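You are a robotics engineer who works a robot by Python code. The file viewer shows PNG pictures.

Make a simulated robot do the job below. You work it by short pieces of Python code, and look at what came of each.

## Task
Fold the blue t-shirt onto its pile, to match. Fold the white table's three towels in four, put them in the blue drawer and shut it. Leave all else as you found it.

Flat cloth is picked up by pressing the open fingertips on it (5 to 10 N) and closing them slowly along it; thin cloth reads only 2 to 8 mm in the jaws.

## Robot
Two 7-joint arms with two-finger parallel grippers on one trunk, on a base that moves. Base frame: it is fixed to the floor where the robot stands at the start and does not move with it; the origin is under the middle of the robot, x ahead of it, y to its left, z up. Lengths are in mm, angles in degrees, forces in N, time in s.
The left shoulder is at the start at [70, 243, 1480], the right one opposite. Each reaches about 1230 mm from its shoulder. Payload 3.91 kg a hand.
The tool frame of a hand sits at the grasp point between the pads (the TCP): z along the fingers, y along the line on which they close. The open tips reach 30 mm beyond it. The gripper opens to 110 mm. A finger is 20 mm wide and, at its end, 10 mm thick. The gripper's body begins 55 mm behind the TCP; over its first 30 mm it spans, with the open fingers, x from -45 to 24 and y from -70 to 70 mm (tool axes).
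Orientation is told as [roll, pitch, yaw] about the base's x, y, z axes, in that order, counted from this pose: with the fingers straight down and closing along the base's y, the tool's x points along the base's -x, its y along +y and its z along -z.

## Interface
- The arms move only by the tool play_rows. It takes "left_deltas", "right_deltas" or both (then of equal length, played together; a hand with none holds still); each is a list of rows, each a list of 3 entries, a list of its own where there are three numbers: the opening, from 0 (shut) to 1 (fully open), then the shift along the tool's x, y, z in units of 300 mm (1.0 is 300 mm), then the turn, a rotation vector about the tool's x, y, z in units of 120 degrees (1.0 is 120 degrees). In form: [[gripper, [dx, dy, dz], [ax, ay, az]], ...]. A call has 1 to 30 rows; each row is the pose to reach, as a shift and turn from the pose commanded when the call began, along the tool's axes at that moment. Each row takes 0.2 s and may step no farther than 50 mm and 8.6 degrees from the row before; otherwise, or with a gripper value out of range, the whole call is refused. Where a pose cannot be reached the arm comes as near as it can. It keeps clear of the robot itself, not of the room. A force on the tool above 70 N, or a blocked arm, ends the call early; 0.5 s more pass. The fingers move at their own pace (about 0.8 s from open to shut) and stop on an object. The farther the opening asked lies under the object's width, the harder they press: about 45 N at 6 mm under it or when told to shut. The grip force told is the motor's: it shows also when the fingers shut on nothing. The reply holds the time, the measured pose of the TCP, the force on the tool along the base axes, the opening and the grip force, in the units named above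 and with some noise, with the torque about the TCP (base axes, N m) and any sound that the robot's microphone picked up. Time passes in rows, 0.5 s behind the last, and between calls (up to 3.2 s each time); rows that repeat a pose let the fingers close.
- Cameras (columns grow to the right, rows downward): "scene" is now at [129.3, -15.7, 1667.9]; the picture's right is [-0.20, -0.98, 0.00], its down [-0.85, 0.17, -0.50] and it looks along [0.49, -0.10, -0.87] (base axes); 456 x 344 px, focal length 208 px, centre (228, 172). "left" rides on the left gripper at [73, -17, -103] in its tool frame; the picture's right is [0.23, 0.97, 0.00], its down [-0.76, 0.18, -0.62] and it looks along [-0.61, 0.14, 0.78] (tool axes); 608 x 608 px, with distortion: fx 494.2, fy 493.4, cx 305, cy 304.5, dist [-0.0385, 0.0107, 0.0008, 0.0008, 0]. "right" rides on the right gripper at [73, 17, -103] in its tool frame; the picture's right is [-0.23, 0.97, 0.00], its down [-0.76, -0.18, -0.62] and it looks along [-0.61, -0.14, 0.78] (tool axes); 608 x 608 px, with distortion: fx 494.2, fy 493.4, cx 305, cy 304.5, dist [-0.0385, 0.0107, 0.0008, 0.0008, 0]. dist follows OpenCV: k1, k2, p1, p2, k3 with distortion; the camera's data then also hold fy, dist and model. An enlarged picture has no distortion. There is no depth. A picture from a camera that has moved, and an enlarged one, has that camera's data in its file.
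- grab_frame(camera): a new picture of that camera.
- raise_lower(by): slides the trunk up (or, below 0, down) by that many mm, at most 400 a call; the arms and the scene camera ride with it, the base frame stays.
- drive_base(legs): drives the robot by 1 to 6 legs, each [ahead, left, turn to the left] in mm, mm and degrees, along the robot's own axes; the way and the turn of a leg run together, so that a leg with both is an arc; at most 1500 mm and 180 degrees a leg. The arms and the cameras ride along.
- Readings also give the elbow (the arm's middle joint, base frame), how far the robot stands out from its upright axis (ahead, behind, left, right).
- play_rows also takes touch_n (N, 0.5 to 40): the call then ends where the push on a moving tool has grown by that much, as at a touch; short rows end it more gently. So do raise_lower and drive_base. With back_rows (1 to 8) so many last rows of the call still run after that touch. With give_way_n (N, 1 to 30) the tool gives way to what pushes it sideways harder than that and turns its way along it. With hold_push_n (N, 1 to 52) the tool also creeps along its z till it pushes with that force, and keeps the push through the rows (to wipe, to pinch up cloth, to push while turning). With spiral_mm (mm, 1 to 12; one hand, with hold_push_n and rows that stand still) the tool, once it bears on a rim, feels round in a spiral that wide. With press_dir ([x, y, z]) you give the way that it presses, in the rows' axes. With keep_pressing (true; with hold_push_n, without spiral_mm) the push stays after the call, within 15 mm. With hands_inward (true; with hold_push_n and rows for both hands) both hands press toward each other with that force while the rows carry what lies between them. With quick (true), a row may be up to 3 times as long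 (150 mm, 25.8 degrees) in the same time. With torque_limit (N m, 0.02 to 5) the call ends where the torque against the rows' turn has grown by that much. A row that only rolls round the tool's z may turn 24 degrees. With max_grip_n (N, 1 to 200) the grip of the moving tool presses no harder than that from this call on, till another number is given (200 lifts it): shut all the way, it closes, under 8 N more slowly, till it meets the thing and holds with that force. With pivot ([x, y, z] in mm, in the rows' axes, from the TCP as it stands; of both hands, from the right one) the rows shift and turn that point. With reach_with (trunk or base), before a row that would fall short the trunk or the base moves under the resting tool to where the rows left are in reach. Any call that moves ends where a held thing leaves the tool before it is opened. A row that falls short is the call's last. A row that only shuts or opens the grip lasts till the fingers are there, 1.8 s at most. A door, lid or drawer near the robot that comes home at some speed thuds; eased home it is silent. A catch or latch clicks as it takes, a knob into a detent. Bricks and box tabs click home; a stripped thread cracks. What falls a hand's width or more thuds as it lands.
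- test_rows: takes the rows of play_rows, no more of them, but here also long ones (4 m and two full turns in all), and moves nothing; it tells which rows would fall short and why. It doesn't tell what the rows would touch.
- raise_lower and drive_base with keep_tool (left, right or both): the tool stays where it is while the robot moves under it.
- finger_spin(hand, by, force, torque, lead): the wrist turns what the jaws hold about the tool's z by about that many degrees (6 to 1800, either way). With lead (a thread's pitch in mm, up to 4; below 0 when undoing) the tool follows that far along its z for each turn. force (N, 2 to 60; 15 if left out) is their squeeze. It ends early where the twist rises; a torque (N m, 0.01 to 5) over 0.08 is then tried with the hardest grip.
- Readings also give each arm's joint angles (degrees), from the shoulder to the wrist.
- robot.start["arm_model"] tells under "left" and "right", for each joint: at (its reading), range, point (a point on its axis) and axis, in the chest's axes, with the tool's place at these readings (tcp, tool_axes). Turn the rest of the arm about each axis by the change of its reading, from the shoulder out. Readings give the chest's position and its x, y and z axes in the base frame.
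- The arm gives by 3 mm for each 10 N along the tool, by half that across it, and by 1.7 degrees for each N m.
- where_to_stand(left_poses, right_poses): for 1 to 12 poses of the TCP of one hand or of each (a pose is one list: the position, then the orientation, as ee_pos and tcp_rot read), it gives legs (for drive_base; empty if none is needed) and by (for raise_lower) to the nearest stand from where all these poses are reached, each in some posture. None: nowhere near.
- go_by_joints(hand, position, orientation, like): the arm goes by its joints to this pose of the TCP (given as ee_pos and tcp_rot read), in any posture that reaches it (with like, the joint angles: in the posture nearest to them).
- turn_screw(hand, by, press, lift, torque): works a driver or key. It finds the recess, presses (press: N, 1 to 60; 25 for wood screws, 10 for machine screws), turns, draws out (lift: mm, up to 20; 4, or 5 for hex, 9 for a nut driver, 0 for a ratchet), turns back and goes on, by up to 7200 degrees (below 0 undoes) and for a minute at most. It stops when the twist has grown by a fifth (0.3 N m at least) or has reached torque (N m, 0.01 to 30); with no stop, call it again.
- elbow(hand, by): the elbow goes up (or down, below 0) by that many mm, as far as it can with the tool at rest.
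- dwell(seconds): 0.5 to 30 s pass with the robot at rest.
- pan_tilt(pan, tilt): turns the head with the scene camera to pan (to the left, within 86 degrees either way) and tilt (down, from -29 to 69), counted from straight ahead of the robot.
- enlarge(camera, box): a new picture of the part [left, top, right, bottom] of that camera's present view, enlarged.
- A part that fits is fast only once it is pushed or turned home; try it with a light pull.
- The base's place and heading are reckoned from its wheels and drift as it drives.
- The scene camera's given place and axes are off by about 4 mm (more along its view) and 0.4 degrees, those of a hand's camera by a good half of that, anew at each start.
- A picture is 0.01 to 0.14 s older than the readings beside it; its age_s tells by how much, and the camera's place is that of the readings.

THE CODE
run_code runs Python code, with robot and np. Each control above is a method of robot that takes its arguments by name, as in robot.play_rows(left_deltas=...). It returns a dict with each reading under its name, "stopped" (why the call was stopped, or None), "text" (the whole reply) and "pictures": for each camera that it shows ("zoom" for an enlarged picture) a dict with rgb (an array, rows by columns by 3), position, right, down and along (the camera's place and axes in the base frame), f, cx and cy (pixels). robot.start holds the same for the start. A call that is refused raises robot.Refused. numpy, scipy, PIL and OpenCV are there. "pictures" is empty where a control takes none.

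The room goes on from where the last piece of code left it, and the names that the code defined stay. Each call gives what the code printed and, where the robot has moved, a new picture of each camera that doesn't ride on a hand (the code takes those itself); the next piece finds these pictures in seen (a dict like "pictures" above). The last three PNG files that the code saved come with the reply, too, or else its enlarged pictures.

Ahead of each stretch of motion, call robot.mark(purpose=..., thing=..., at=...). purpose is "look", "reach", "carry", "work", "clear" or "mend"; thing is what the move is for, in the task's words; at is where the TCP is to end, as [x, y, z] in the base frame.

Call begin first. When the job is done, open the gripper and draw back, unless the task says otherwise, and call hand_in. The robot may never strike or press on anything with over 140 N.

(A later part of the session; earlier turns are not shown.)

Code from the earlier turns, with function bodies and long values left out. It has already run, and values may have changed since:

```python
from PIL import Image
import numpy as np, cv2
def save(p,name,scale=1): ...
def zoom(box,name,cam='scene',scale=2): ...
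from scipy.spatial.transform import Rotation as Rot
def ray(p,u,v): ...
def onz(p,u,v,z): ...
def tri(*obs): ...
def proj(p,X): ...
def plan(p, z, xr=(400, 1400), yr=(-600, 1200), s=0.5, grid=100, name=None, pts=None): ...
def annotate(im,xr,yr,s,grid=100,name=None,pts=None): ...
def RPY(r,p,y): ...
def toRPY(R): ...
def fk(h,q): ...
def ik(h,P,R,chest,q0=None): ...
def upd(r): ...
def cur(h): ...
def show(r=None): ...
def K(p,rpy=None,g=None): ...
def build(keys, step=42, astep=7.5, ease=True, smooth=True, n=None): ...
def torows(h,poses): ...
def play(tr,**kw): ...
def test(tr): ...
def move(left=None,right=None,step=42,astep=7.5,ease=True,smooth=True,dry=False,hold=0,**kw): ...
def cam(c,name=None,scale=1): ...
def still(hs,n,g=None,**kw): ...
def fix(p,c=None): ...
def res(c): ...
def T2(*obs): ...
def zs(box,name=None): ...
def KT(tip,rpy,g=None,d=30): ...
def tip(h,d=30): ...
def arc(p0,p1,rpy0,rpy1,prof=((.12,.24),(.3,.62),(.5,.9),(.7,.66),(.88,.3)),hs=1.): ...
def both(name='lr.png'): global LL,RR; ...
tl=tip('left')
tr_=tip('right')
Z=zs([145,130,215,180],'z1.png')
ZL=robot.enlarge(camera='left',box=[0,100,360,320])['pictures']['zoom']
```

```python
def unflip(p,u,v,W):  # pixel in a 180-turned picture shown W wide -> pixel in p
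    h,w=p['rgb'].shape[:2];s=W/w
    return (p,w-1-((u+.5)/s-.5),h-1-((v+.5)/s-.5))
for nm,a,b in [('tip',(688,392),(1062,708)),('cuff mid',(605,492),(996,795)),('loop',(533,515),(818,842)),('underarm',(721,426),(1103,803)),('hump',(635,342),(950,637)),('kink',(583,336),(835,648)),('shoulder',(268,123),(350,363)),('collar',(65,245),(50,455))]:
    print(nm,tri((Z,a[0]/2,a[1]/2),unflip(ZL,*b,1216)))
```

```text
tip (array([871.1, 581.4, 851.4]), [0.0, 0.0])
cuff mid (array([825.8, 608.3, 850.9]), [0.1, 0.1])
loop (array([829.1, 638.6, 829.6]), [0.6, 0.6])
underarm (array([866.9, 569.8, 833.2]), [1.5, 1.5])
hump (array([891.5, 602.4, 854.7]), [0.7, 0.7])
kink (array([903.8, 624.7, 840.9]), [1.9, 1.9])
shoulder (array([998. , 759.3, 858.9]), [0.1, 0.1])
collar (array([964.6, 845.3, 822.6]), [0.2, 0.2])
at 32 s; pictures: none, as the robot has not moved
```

```python
robot.mark(purpose='mend',thing='blue t-shirt sleeve',at=[862,594,871])
ks=[KT([800,640,935],(0,-10,60),.6),KT([862,594,880],(0,0,90),.62)]
move(left=ks,dry=True)
move(left=ks)
both()
Z=zs([145,130,215,180],'z1.png')
```

```text
14 rows: every row is in reach
left [861.7, 593.1, 911.1] [0.0, 0.1, 90.1] F [0.1, 0.2, 0.0] w 68.2 g 0.1 elb [408.0, 785.0, 987.0] q [17.7, 14.0, -22.6, 97.0, 20.2, -107.3, 114.7]
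right [683.4, 148.2, 975.2] [0.0, -34.8, 0.0] F [-0.1, 0.3, -0.4] w 39.4 g 0.0 elb [116.0, 3.0, 979.0] q [-15.7, 19.8, -6.3, 131.8, 7.3, -78.8, 18.2]
  > left joints allow a turn about the tool's z of: [320.0, -80.0]
  > robot x, y, heading: [145.7, 422.6, 0.3]
at 36 s; pictures: scene, lr.png, z1.png
```

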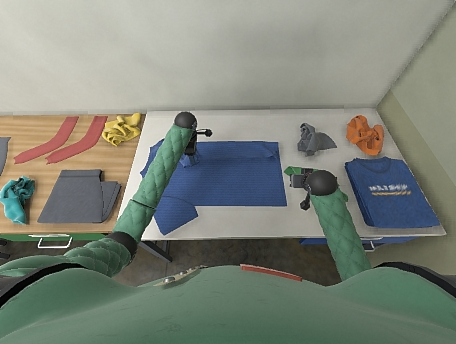

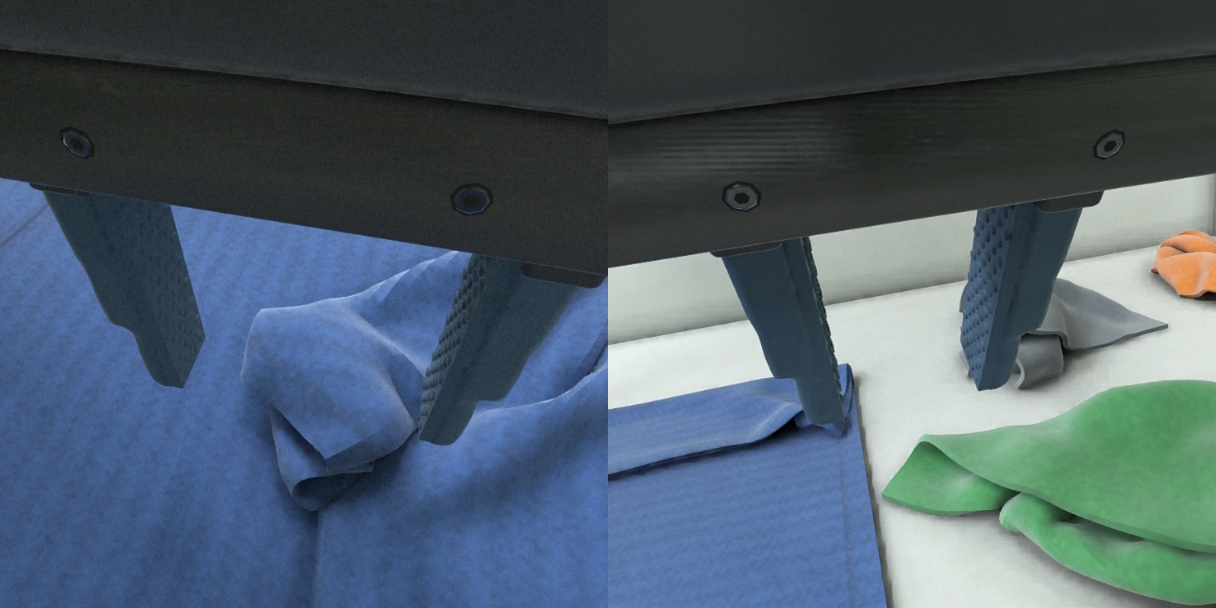

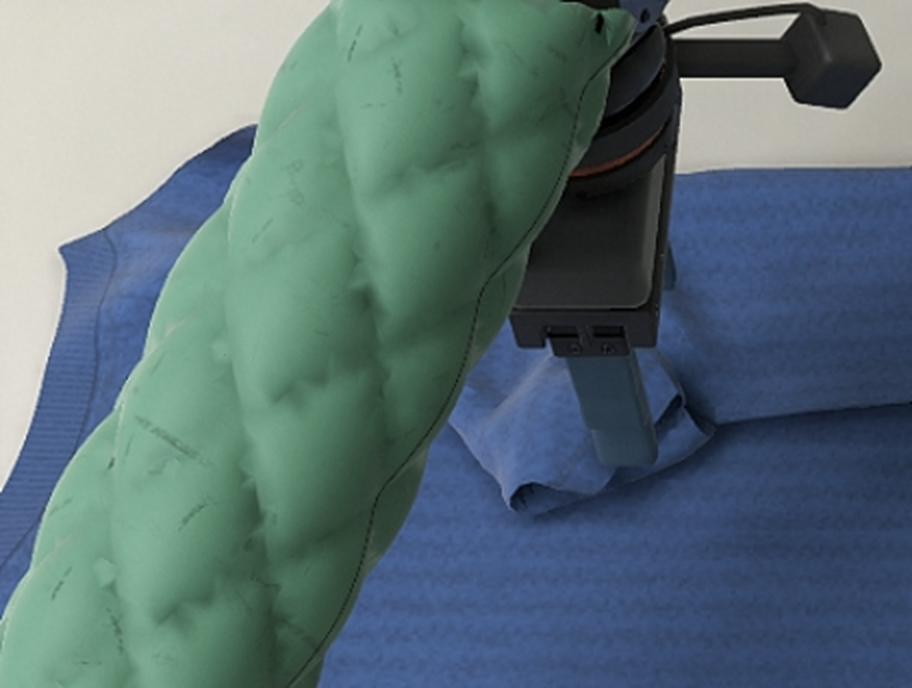

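```python
print(tri(unflip(LL,327,459,608),unflip(ZL,1062,708,1216)),tri(unflip(LL,242,378,608),unflip(ZL,996,795,1216)))
move(left=[KT([864,594,840],(0,0,90),.62)],step=20)
still(['left'],0,g=list(np.linspace(.52,0,6))+[0,0])
both()
```

```text
(array([872.6, 581.8, 851.2]), [1.0, 1.0]) (array([833.9, 606.5, 847.3]), [1.7, 1.7])
left [864.9, 596.3, 870.0] [0.0, 0.1, 90.0] F [-0.1, 0.1, 0.3] w 68.2 g 0.0 elb [401.0, 782.0, 984.0] q [16.8, 13.7, -22.9, 93.2, 19.2, -102.9, 113.4]
right [683.8, 148.2, 975.0] [0.0, -34.8, 0.0] F [-0.1, 0.3, -0.2] w 39.4 g 0.0 elb [116.0, 3.0, 979.0] q [-15.7, 19.8, -6.3, 131.8, 7.3, -78.8, 18.2]
  > left joints allow a turn about the tool's z of: [320.0, -80.0]
  > robot x, y, heading: [145.7, 422.6, 0.3]
left [865.1, 595.9, 869.4] [-0.1, -0.2, 90.1] F [0.1, 0.2, 0.1] w 4.0 g 14.3 elb [401.0, 781.0, 984.0] q [16.8, 13.6, -23.0, 93.1, 18.9, -102.9, 113.5]
right [683.7, 148.2, 975.1] [0.0, -34.8, 0.0] F [-0.1, 0.3, -0.2] w 39.4 g 0.0 elb [116.0, 3.0, 979.0] q [-15.7, 19.8, -6.3, 131.8, 7.3, -78.8, 18.2]
  > left joints allow a turn about the tool's z of: [320.0, -80.0]
  > robot x, y, heading: [145.7, 422.6, 0.3]
at 46 s; pictures: scene, lr.png
```

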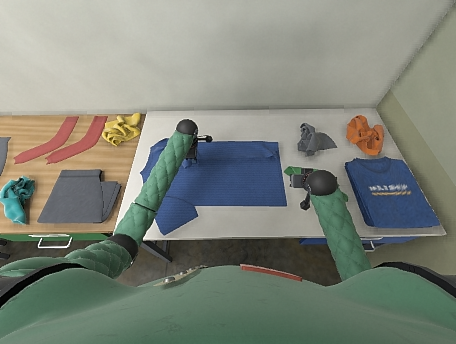

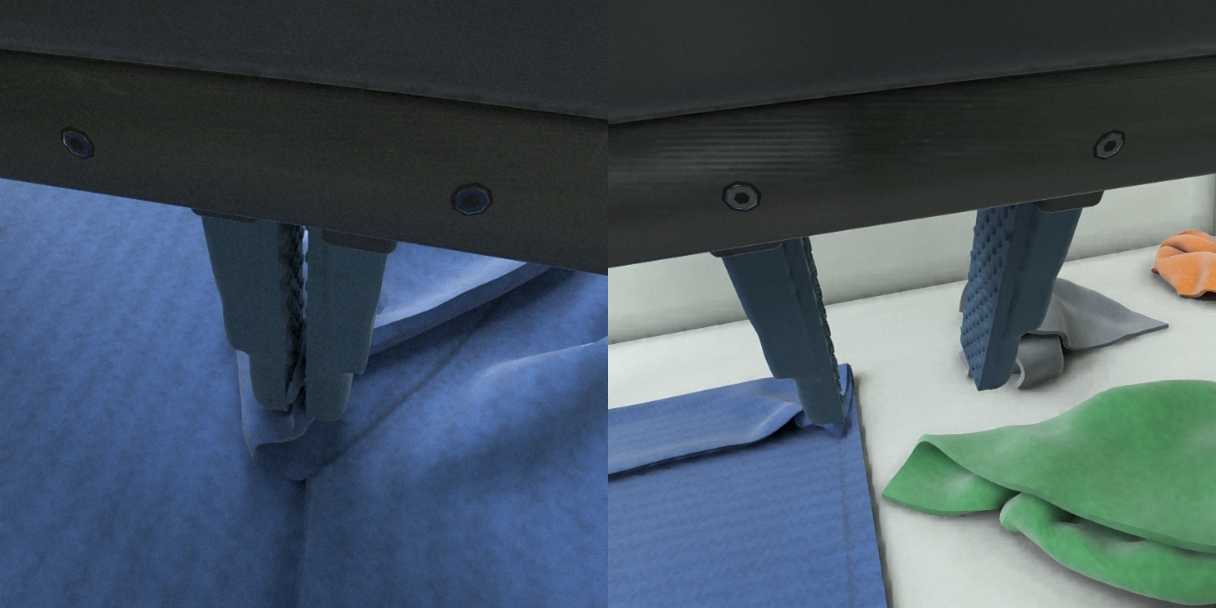

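```python
Rg=RPY(0,0,90);ax=np.array([-.78,-.62,0]);ax/=np.linalg.norm(ax)
Ra=lambda a:Rot.from_rotvec(ax*np.radians(a)).as_matrix()@Rg
ks=[KT([858,612,895],Ra(15),0),KT([825,680,920],Ra(45),0),KT([795,712,895],Ra(62),0)]
move(left=ks,dry=True)
move(left=ks,step=25,astep=6)
both()
Z=zs([135,125,225,195],'z1.png')
```

```text
10 rows: every row is in reach
left [777.9, 733.0, 909.6] [-49.3, 43.7, 69.5] F [-0.3, -1.4, -1.6] w 4.0 g 14.2 elb [174.0, 809.0, 959.0] q [-8.5, 14.6, 9.4, 105.7, 69.5, -65.8, 77.1]
right [683.7, 149.3, 975.4] [0.0, -34.8, 0.0] F [0.2, 0.4, 0.0] w 39.4 g 0.0 elb [118.0, 3.0, 979.0] q [-15.5, 19.8, -6.4, 131.5, 7.3, -78.8, 18.2]
  > left joints allow a turn about the tool's z of: [250.0, -100.0]
  > robot x, y, heading: [145.7, 422.6, 0.3]
at 49 s; pictures: scene, lr.png, z1.png
```

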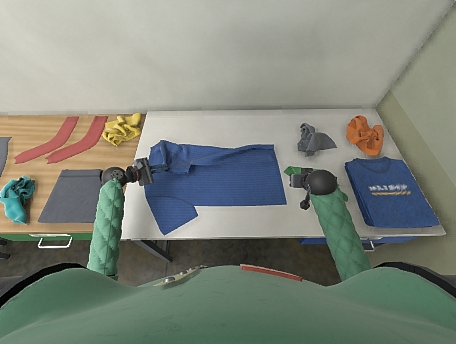

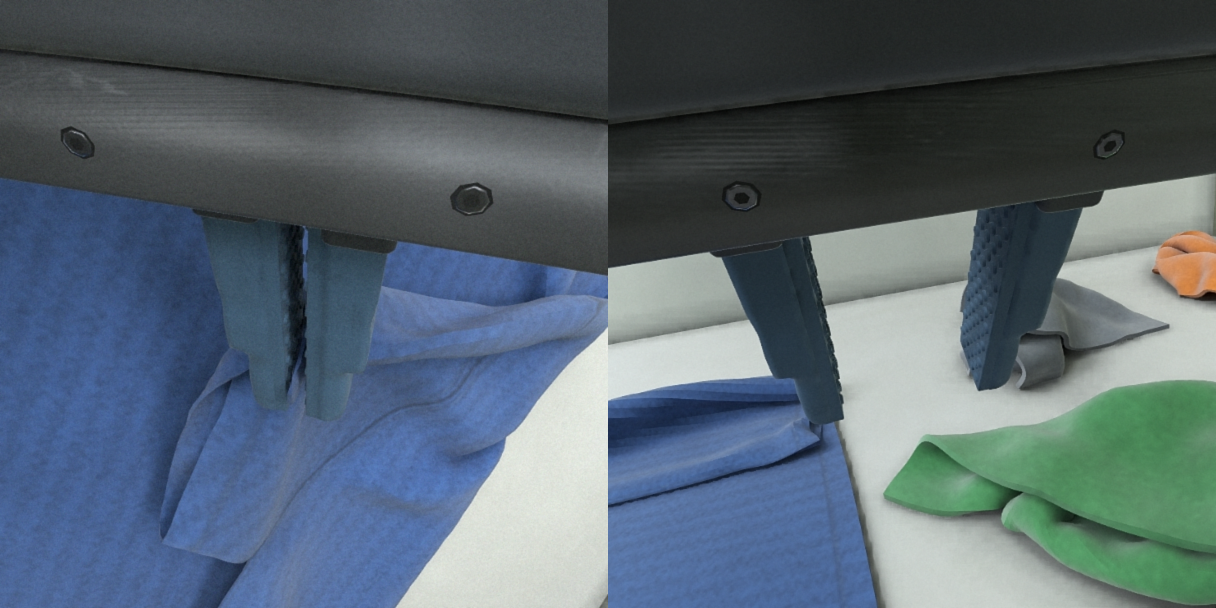

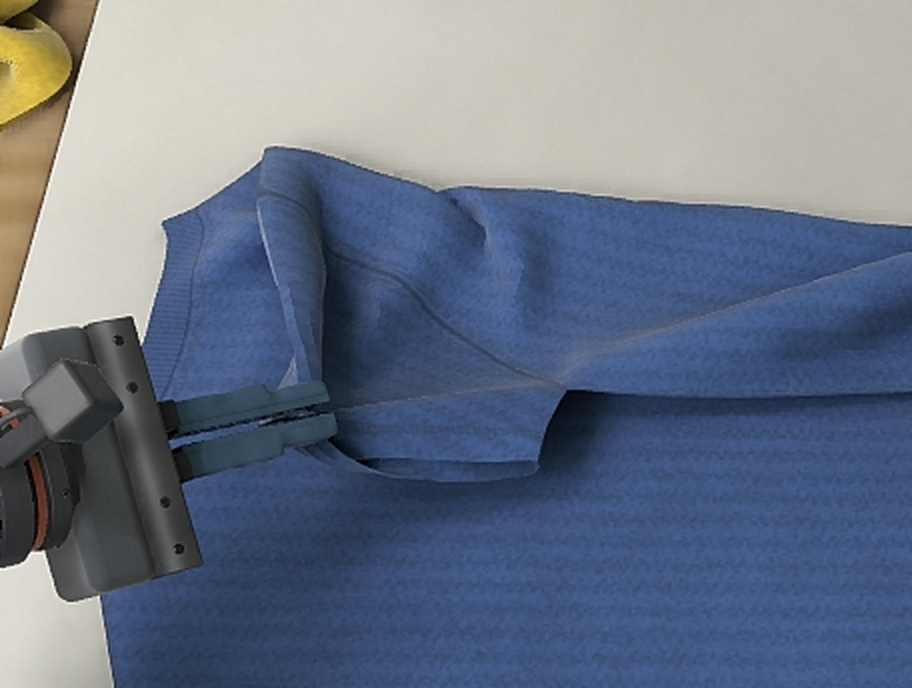

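```python
Z=zs([120,100,310,250],'z1.png')
plan(Z,826,xr=(430,1280),yr=(50,950),s=1,grid=50,name='p0.png');
```

```text
at 49 s; pictures: z1.png, p0.png
```

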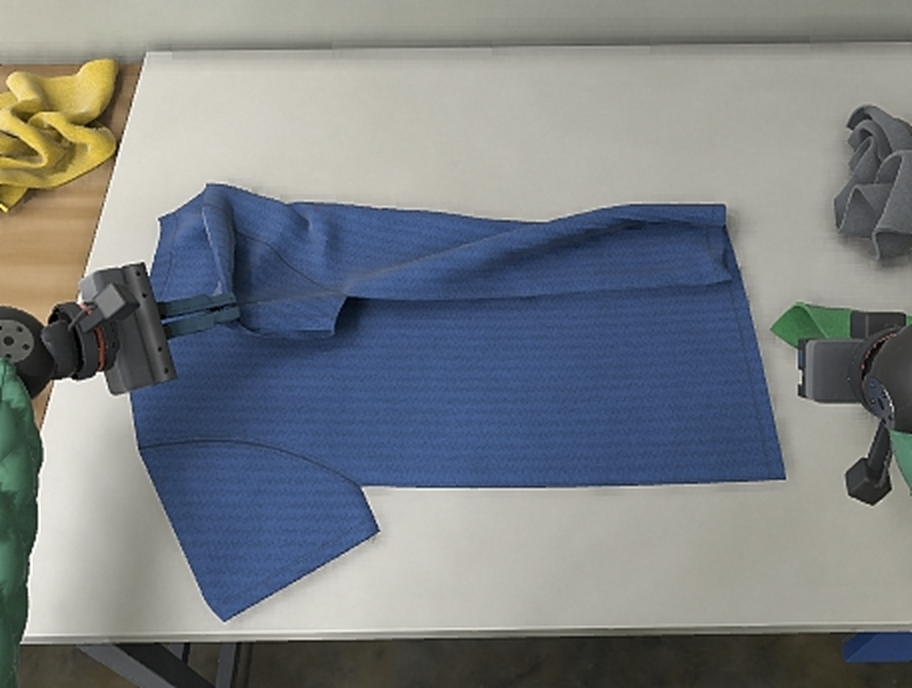

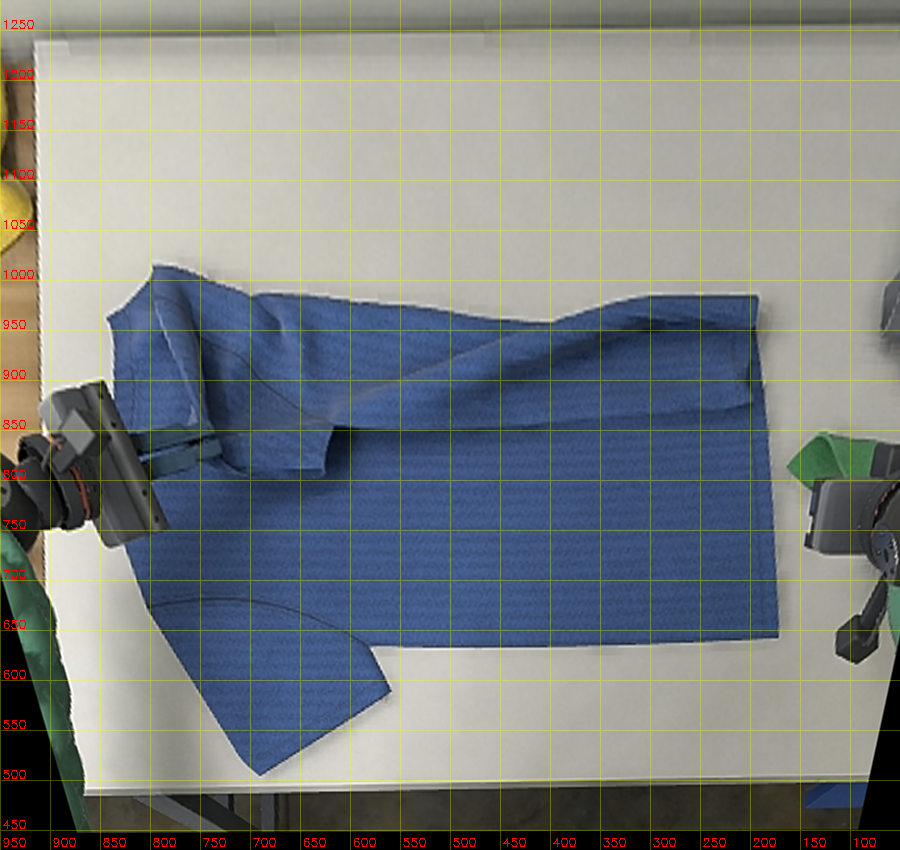

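```python
Zh=zs([235,132,295,177],'z1.png')
def zh(h,box,name=None,W=912):
    # box given in the 180-turned picture
    b=[608-box[2],608-box[3],608-box[0],608-box[1]]
    Z=robot.enlarge(camera=h,box=b)['pictures']['zoom']
    if name: Image.fromarray(Z['rgb'][::-1,::-1]).resize((W,int(W*Z['rgb'].shape[0]/Z['rgb'].shape[1])),Image.LANCZOS).save(name)
    return Z
ZR=zh('right',[60,330,280,550],'z2.png')
```

```text
at 49 s; pictures: z1.png, z2.png
```

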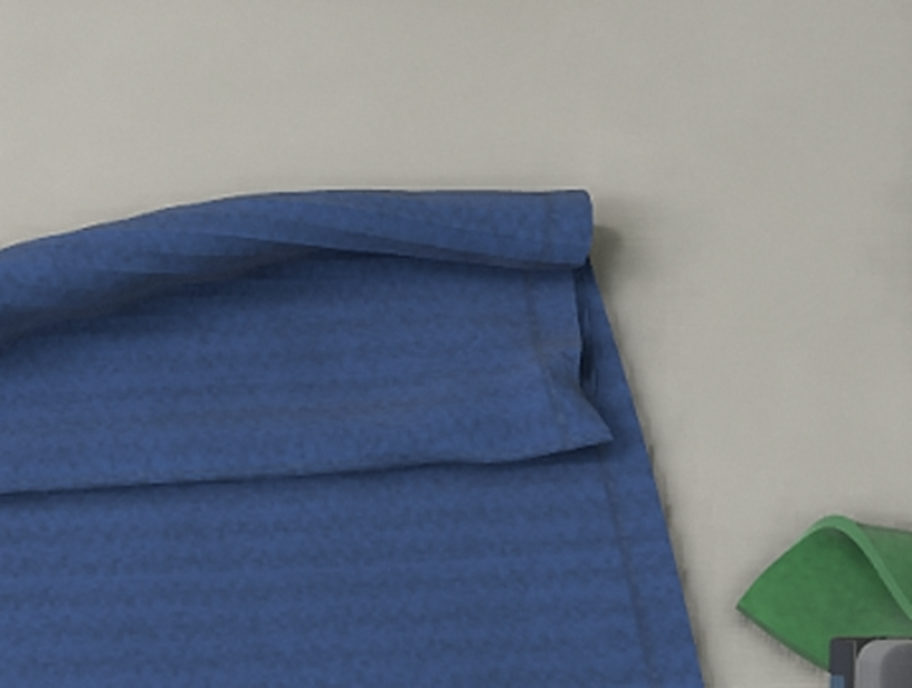

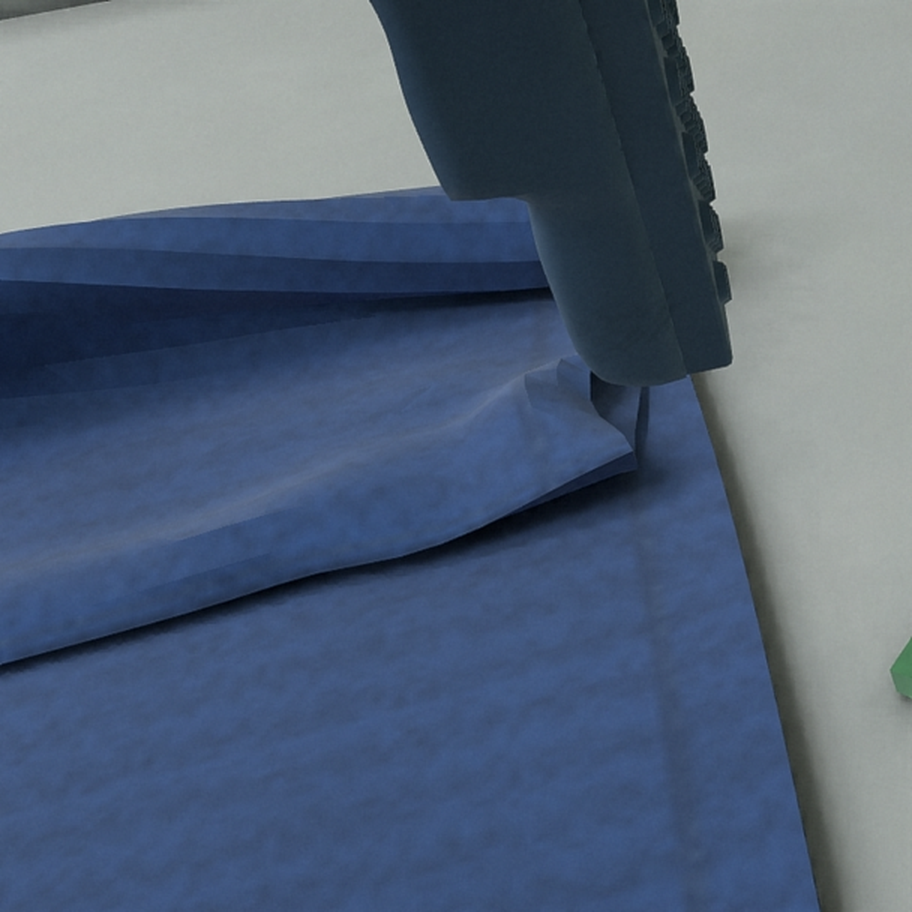

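```python
print(tri((Zh,612/2,440/2),unflip(ZR,634,458,912)),tri((Zh,580/2,362/2),unflip(ZR,580,356,912)))
robot.mark(purpose='mend',thing='blue t-shirt',at=[886,215,856])
ks=[KT([820,190,915],(0,-15,50),.45),KT([884,214,865],(0,0,90),.5)]
move(right=ks,dry=True)
move(right=ks)
both()
```

```text
(array([871.4, 196.7, 834.9]), [0.4, 0.4]) (array([898.5, 205.1, 841.4]), [0.6, 0.6])
14 rows: every row is in reach
left [778.3, 732.3, 909.1] [-49.2, 43.7, 69.5] F [-0.4, -1.2, -1.3] w 4.0 g 14.4 elb [171.0, 809.0, 959.0] q [-8.8, 14.5, 9.4, 106.0, 69.5, -65.7, 77.1]
right [883.9, 215.0, 894.8] [0.1, -0.2, 89.8] F [0.0, 0.1, 0.4] w 55.4 g 0.0 elb [464.0, -66.0, 1066.0] q [27.2, 30.0, -40.6, 93.5, 39.6, -95.7, -53.0]
  > right joints allow a turn about the tool's z of: [190.0, -130.0]
  > robot x, y, heading: [145.7, 422.6, 0.3]
at 53 s; pictures: scene, lr.png
```

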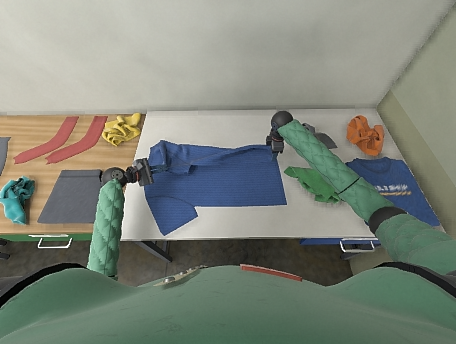

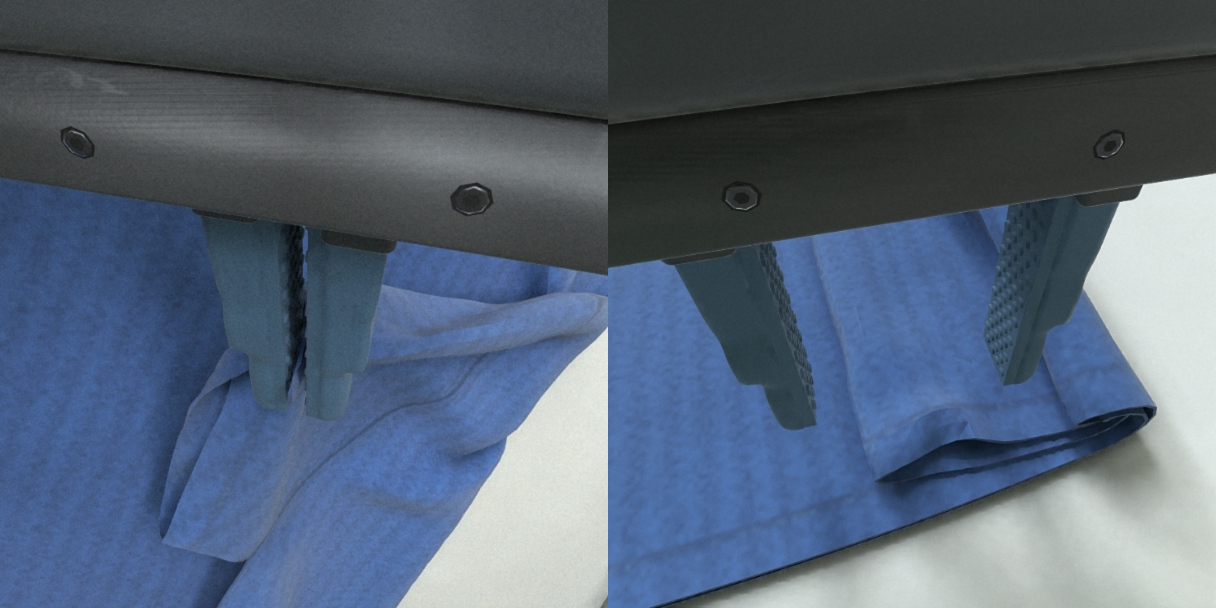

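```python
print(tri(unflip(RR,876-608,481,608),unflip(ZR,634,458,912)))
move(right=[KT([890,214,826],(0,0,90),.5)],step=20)
still(['right'],0,g=list(np.linspace(.43,0,6))+[0,0])
both()
```

```text
(array([867.7, 196.6, 837.5]), [0.6, 0.6])
left [778.2, 732.3, 909.1] [-49.2, 43.7, 69.5] F [-0.4, -1.2, -1.4] w 4.0 g 14.6 elb [171.0, 809.0, 959.0] q [-8.8, 14.5, 9.4, 106.0, 69.5, -65.7, 77.1]
right [889.7, 214.1, 856.1] [-0.3, 0.3, 90.3] F [0.2, 0.2, 0.9] w 55.4 g 0.1 elb [462.0, -58.0, 1061.0] q [26.8, 29.1, -41.9, 89.5, 38.0, -91.9, -54.7]
  > right joints allow a turn about the tool's z of: [200.0, -130.0]
  > robot x, y, heading: [145.7, 422.6, 0.3]
left [778.2, 732.4, 909.0] [-49.2, 43.7, 69.5] F [-0.3, -1.2, -1.4] w 4.0 g 14.2 elb [171.0, 809.0, 959.0] q [-8.8, 14.5, 9.4, 106.0, 69.5, -65.7, 77.1]
right [889.9, 213.7, 856.3] [-0.1, 0.3, 90.4] F [0.2, 0.5, 0.9] w 3.2 g 40.5 elb [463.0, -58.0, 1061.0] q [26.9, 29.1, -41.9, 89.4, 38.1, -92.1, -54.8]
  > right joints allow a turn about the tool's z of: [200.0, -130.0]
  > robot x, y, heading: [145.7, 422.6, 0.3]
at 57 s; pictures: scene, lr.png
```

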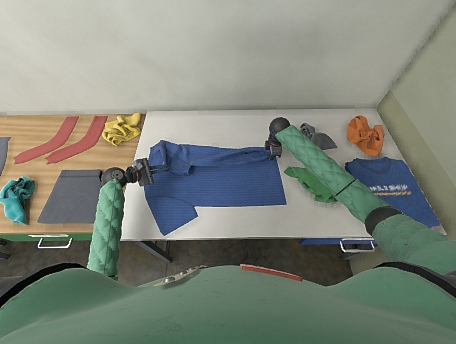

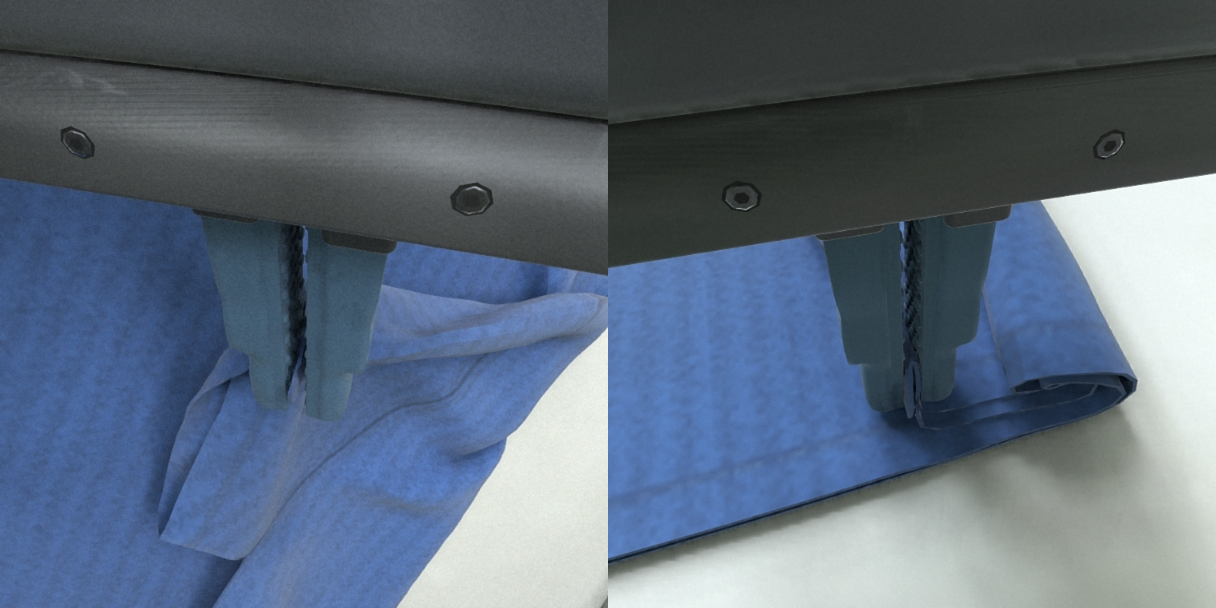

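```python
def lowest(h,k):
    P,R,_=k;s=-1 if h=='left' else 1
    pts=[[x,y,z] for x in(-45,24) for y in(-70,70) for z in(-55,-85)]+[[73+a,s*17+b,-103+c] for a in(-20,20) for b in(-20,20) for c in(-20,20)]
    return (P+np.array(pts)@R.T)[:,2].min()
Ry=lambda a,R:Rot.from_euler('y',a,degrees=True).as_matrix()@R
print(lowest('left',KT([832,664,848],Ra(55))),lowest('left',KT([832,664,848],Ra(62))))
l=[KT([880,680,965],Ry(12,Ra(58))),KT([975,668,1000],Ry(25,Ra(55))),KT([1065,664,1000],Ry(35,Ra(55)))]
r_=[KT([930,203,870],(0,0,90)),KT([1005,192,888],(0,0,90)),KT([1068,186,872],(0,0,90))]
move(left=l,right=r_,dry=True)
move(left=l,right=r_,step=28)
Z=zs([120,100,310,250],'z1.png')
plan(Z,823,xr=(430,1280),yr=(50,950),s=1,grid=50,name='p0.png');both()
```

```text
832.2178116387381 818.342820258544
9 rows: every row is in reach
left [1061.9, 683.4, 1023.8] [4.4, 40.3, 104.5] F [-0.5, -0.7, -1.0] w 4.0 g 14.3 elb [543.0, 812.0, 1074.0] q [34.8, 15.9, -7.5, 72.8, 58.0, -95.6, 112.7]
right [1068.4, 186.0, 901.9] [-0.1, -0.2, 89.9] F [-0.2, 0.3, 0.3] w 3.4 g 40.1 elb [589.0, 7.0, 1126.0] q [43.1, 21.7, -41.5, 64.5, 40.8, -89.8, -66.2]
  > left joints allow a turn about the tool's z of: [290.0, -90.0]
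  > right joints allow a turn about the tool's z of: [270.0, -110.0]
  > robot x, y, heading: [145.7, 422.6, 0.3]
at 61 s; pictures: scene, z1.png, p0.png, lr.png
```

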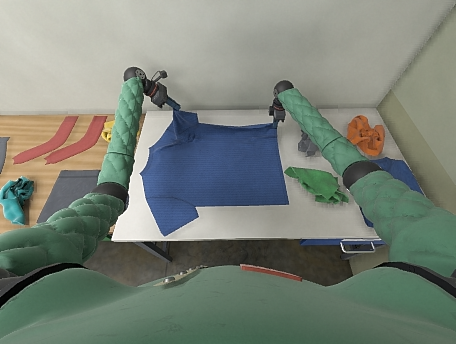

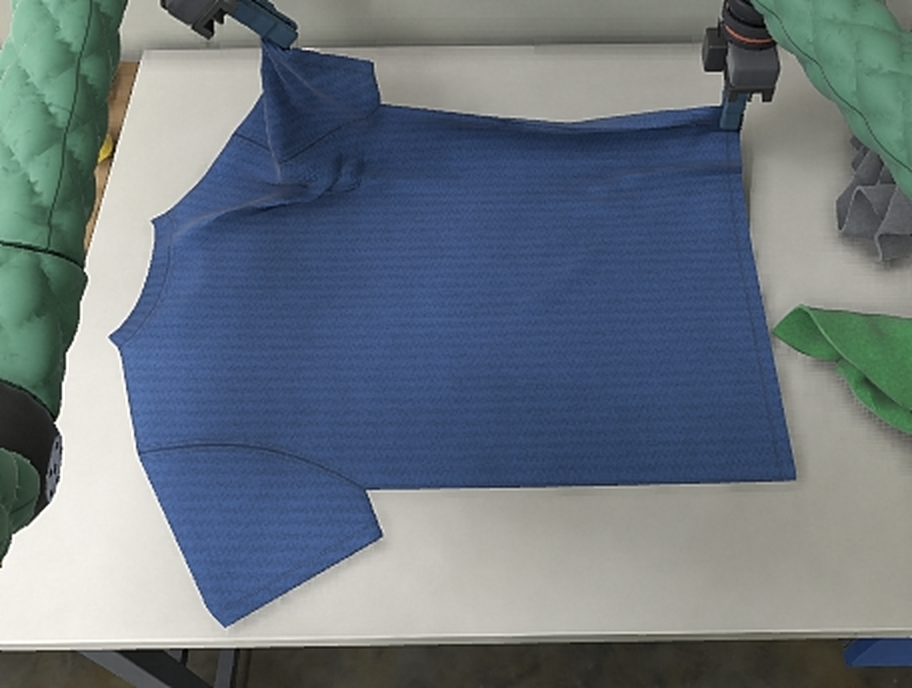

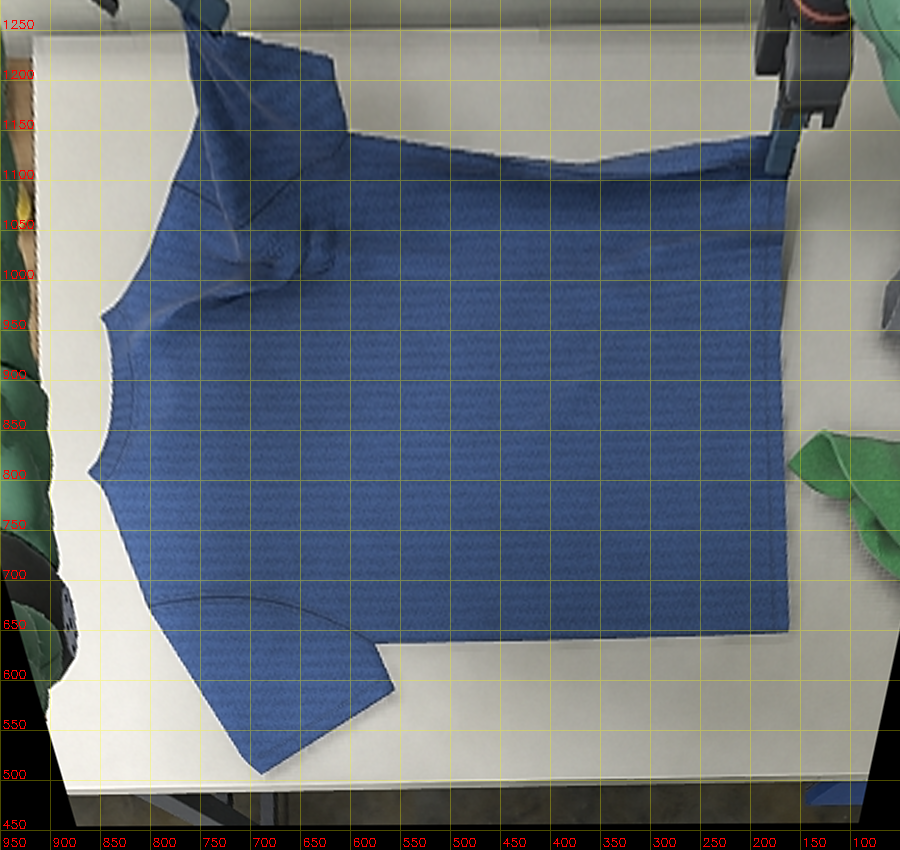

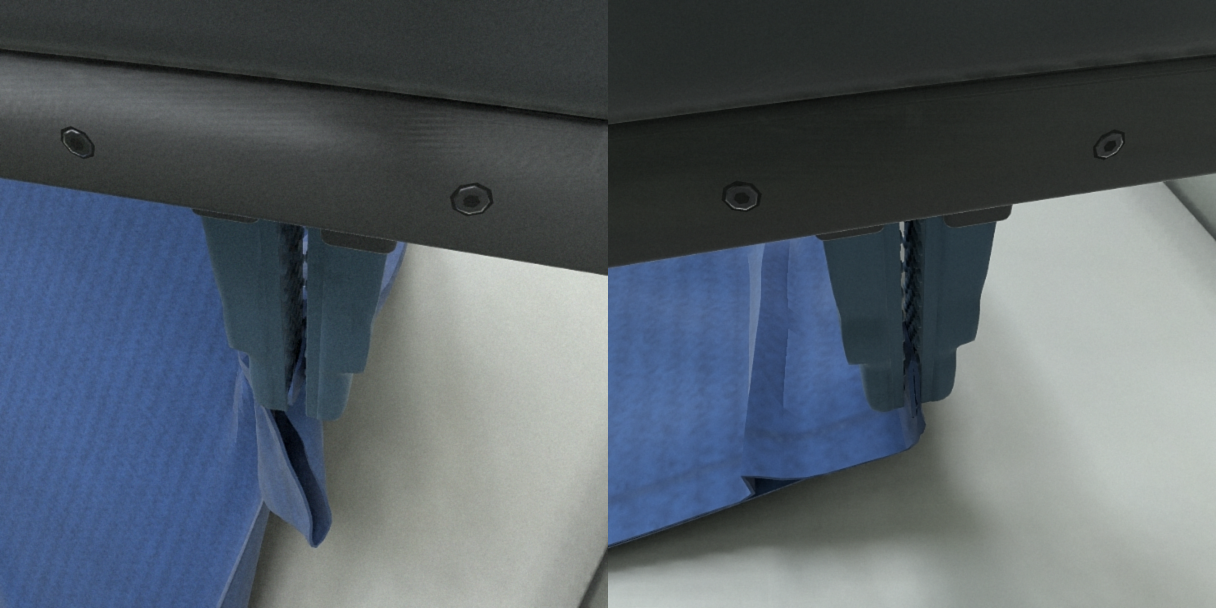

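```python
robot.mark(purpose='work',thing='blue t-shirt',at=[825,680,875])
l=[KT([985,664,985],Ry(22,Ra(55))),KT([910,664,925],Ry(8,Ra(55))),KT([848,664,862],Ra(55))]
r_=[KT([1040,184,880],(0,0,90)),KT([1005,182,865],(0,0,90)),KT([980,182,842],(0,0,90))]
move(left=l,right=r_,step=25)
Z=zs([120,100,310,250],'z1.png')
plan(Z,826,xr=(430,1280),yr=(50,950),s=1,grid=50,name='p0.png');both()
```

```text
left [832.4, 681.5, 879.4] [-41.7, 40.1, 74.4] F [0.0, -1.1, -1.1] w 4.0 g 13.9 elb [229.0, 808.0, 958.0] q [-2.6, 15.0, 1.0, 100.8, 59.7, -63.4, 83.8]
right [979.8, 181.1, 872.9] [-0.1, -0.2, 89.9] F [0.1, 0.3, 0.7] w 3.2 g 39.9 elb [522.0, -37.0, 1089.0] q [34.5, 26.7, -41.2, 77.3, 40.5, -90.4, -61.3]
  > left joints allow a turn about the tool's z of: [280.0, -100.0]
  > right joints allow a turn about the tool's z of: [250.0, -120.0]
  > robot x, y, heading: [145.7, 422.6, 0.3]
at 65 s; pictures: scene, z1.png, p0.png, lr.png
```

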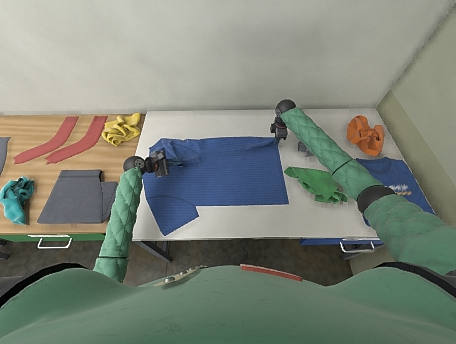

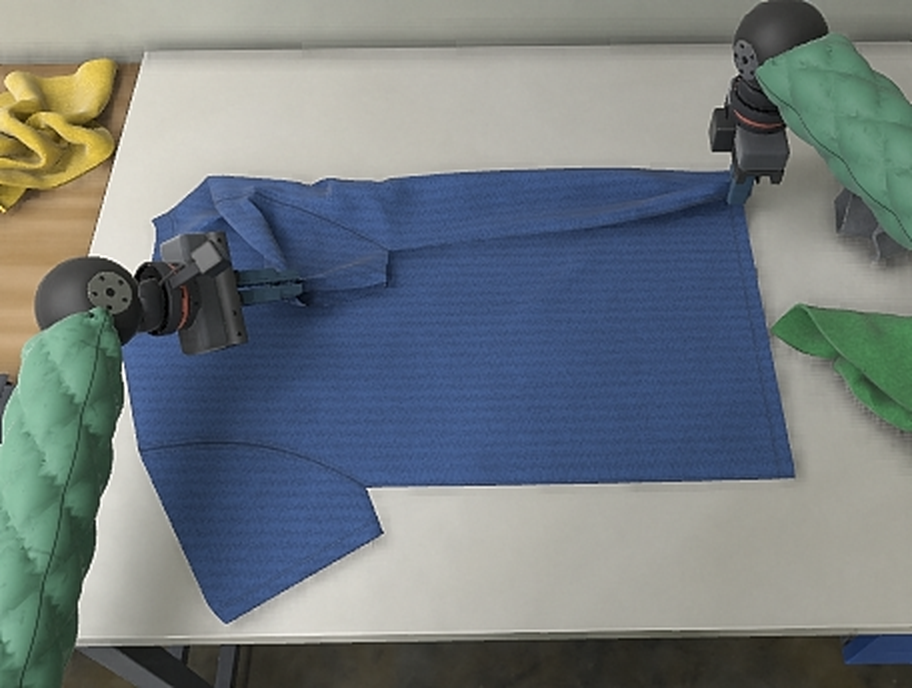

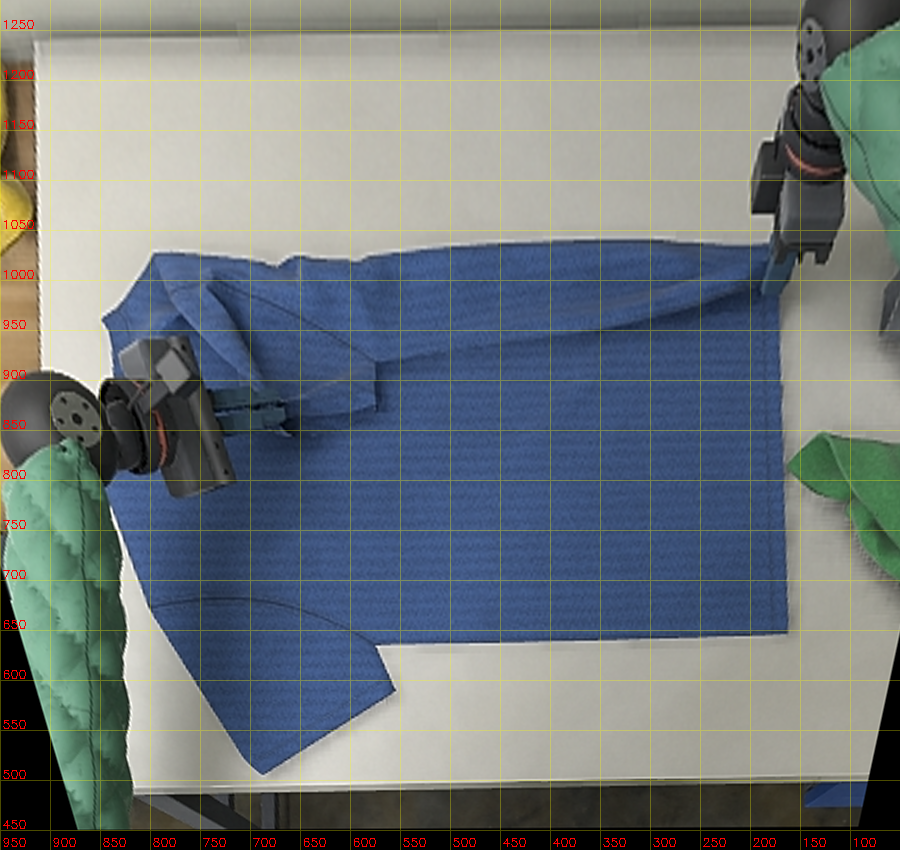

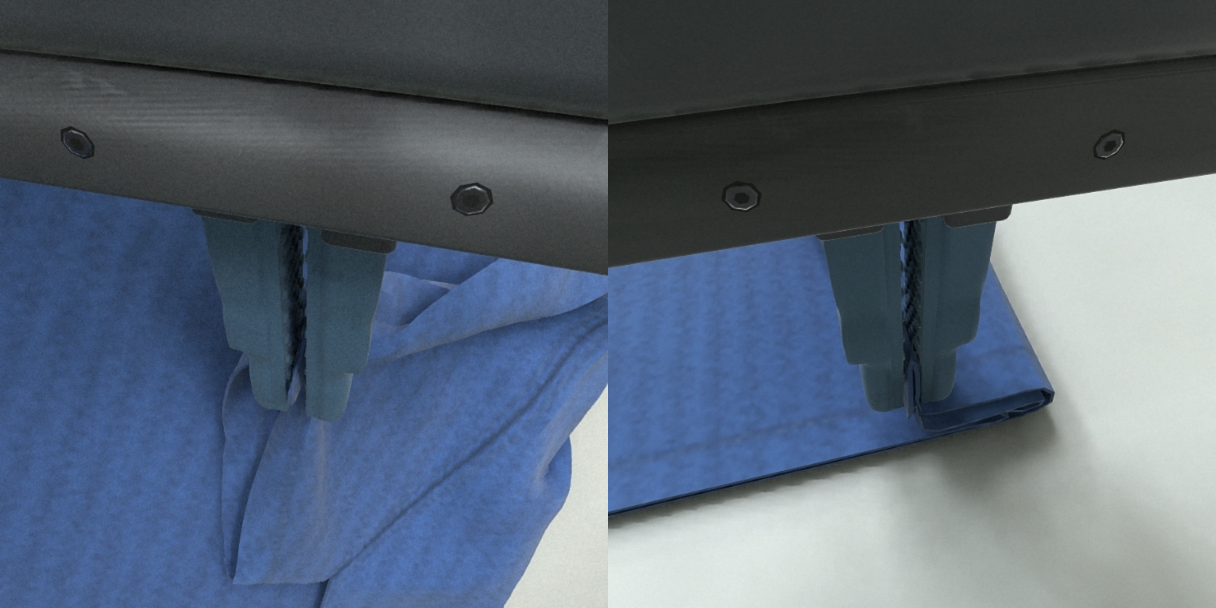

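```python
move(left=[KT([840,666,850],Ra(55))],right=[KT([973,181,835],(0,0,90))],step=15)
robot.mark(purpose='clear',thing='blue t-shirt',at=[800,690,900])
still(['left','right'],0,g=[.15,.28,.28])
robot.mark(purpose='reach',thing='blue t-shirt',at=[535,688,890])
l=[KT([815,682,880],Ra(50),.3),KT([680,700,915],Ra(20),.36),KT([540,690,865],(0,0,90),.36)]
r_=[KT([962,181,875],(0,0,90),.3),KT([810,182,905],(0,0,90),.36),KT([678,182,865],(0,0,90),.36)]
move(left=l,right=r_,dry=True)
move(left=l,right=r_)
Z=zs([120,100,310,250],'z1.png')
plan(Z,826,xr=(430,1280),yr=(50,950),s=1,grid=50,name='p0.png');both()
```

```text
left [824.9, 685.1, 867.4] [-41.5, 39.7, 74.5] F [0.0, -0.8, -1.1] w 4.0 g 14.5 elb [221.0, 809.0, 958.0] q [-3.4, 15.1, 1.1, 100.3, 59.9, -62.8, 82.6]
right [973.0, 181.1, 864.3] [0.0, 0.3, 89.9] F [0.2, 0.3, 0.4] w 3.2 g 40.5 elb [517.0, -39.0, 1086.0] q [33.8, 26.8, -41.5, 77.6, 40.0, -90.1, -61.0]
  > left joints allow a turn about the tool's z of: [280.0, -100.0]
  > right joints allow a turn about the tool's z of: [240.0, -120.0]
  > robot x, y, heading: [145.7, 422.6, 0.3]
left [825.1, 685.9, 867.6] [-41.2, 39.7, 74.6] F [-0.4, -0.8, -1.5] w 30.9 g 0.1 elb [221.0, 809.0, 958.0] q [-3.4, 15.2, 1.1, 100.4, 59.9, -63.0, 82.7]
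right [973.2, 181.8, 864.7] [0.1, 0.3, 90.0] F [0.2, 0.4, 0.3] w 30.3 g 0.1 elb [517.0, -38.0, 1086.0] q [33.9, 26.8, -41.5, 77.6, 40.1, -90.3, -61.0]
  > left joints allow a turn about the tool's z of: [280.0, -100.0]
  > right joints allow a turn about the tool's z of: [240.0, -120.0]
  > robot x, y, heading: [145.7, 422.6, 0.3]
10 rows: every row is in reach
left [539.9, 689.7, 893.4] [-0.5, 0.1, 90.1] F [0.2, 0.0, 0.0] w 38.0 g 0.1 elb [90.0, 911.0, 1013.0] q [-19.2, 27.8, -13.8, 130.0, 20.7, -101.6, 118.0]
right [678.1, 180.8, 894.4] [0.0, -0.1, 90.0] F [0.2, 0.4, 0.6] w 38.4 g 0.2 elb [311.0, -165.0, 1075.0] q [8.7, 42.3, -38.1, 117.8, 38.2, -94.5, -43.7]
  > left joints allow a turn about the tool's z of: [340.0, -80.0]
  > right joints allow a turn about the tool's z of: [190.0, -150.0]
  > robot x, y, heading: [145.7, 422.6, 0.3]
at 69 s; pictures: scene, z1.png, p0.png, lr.png
```

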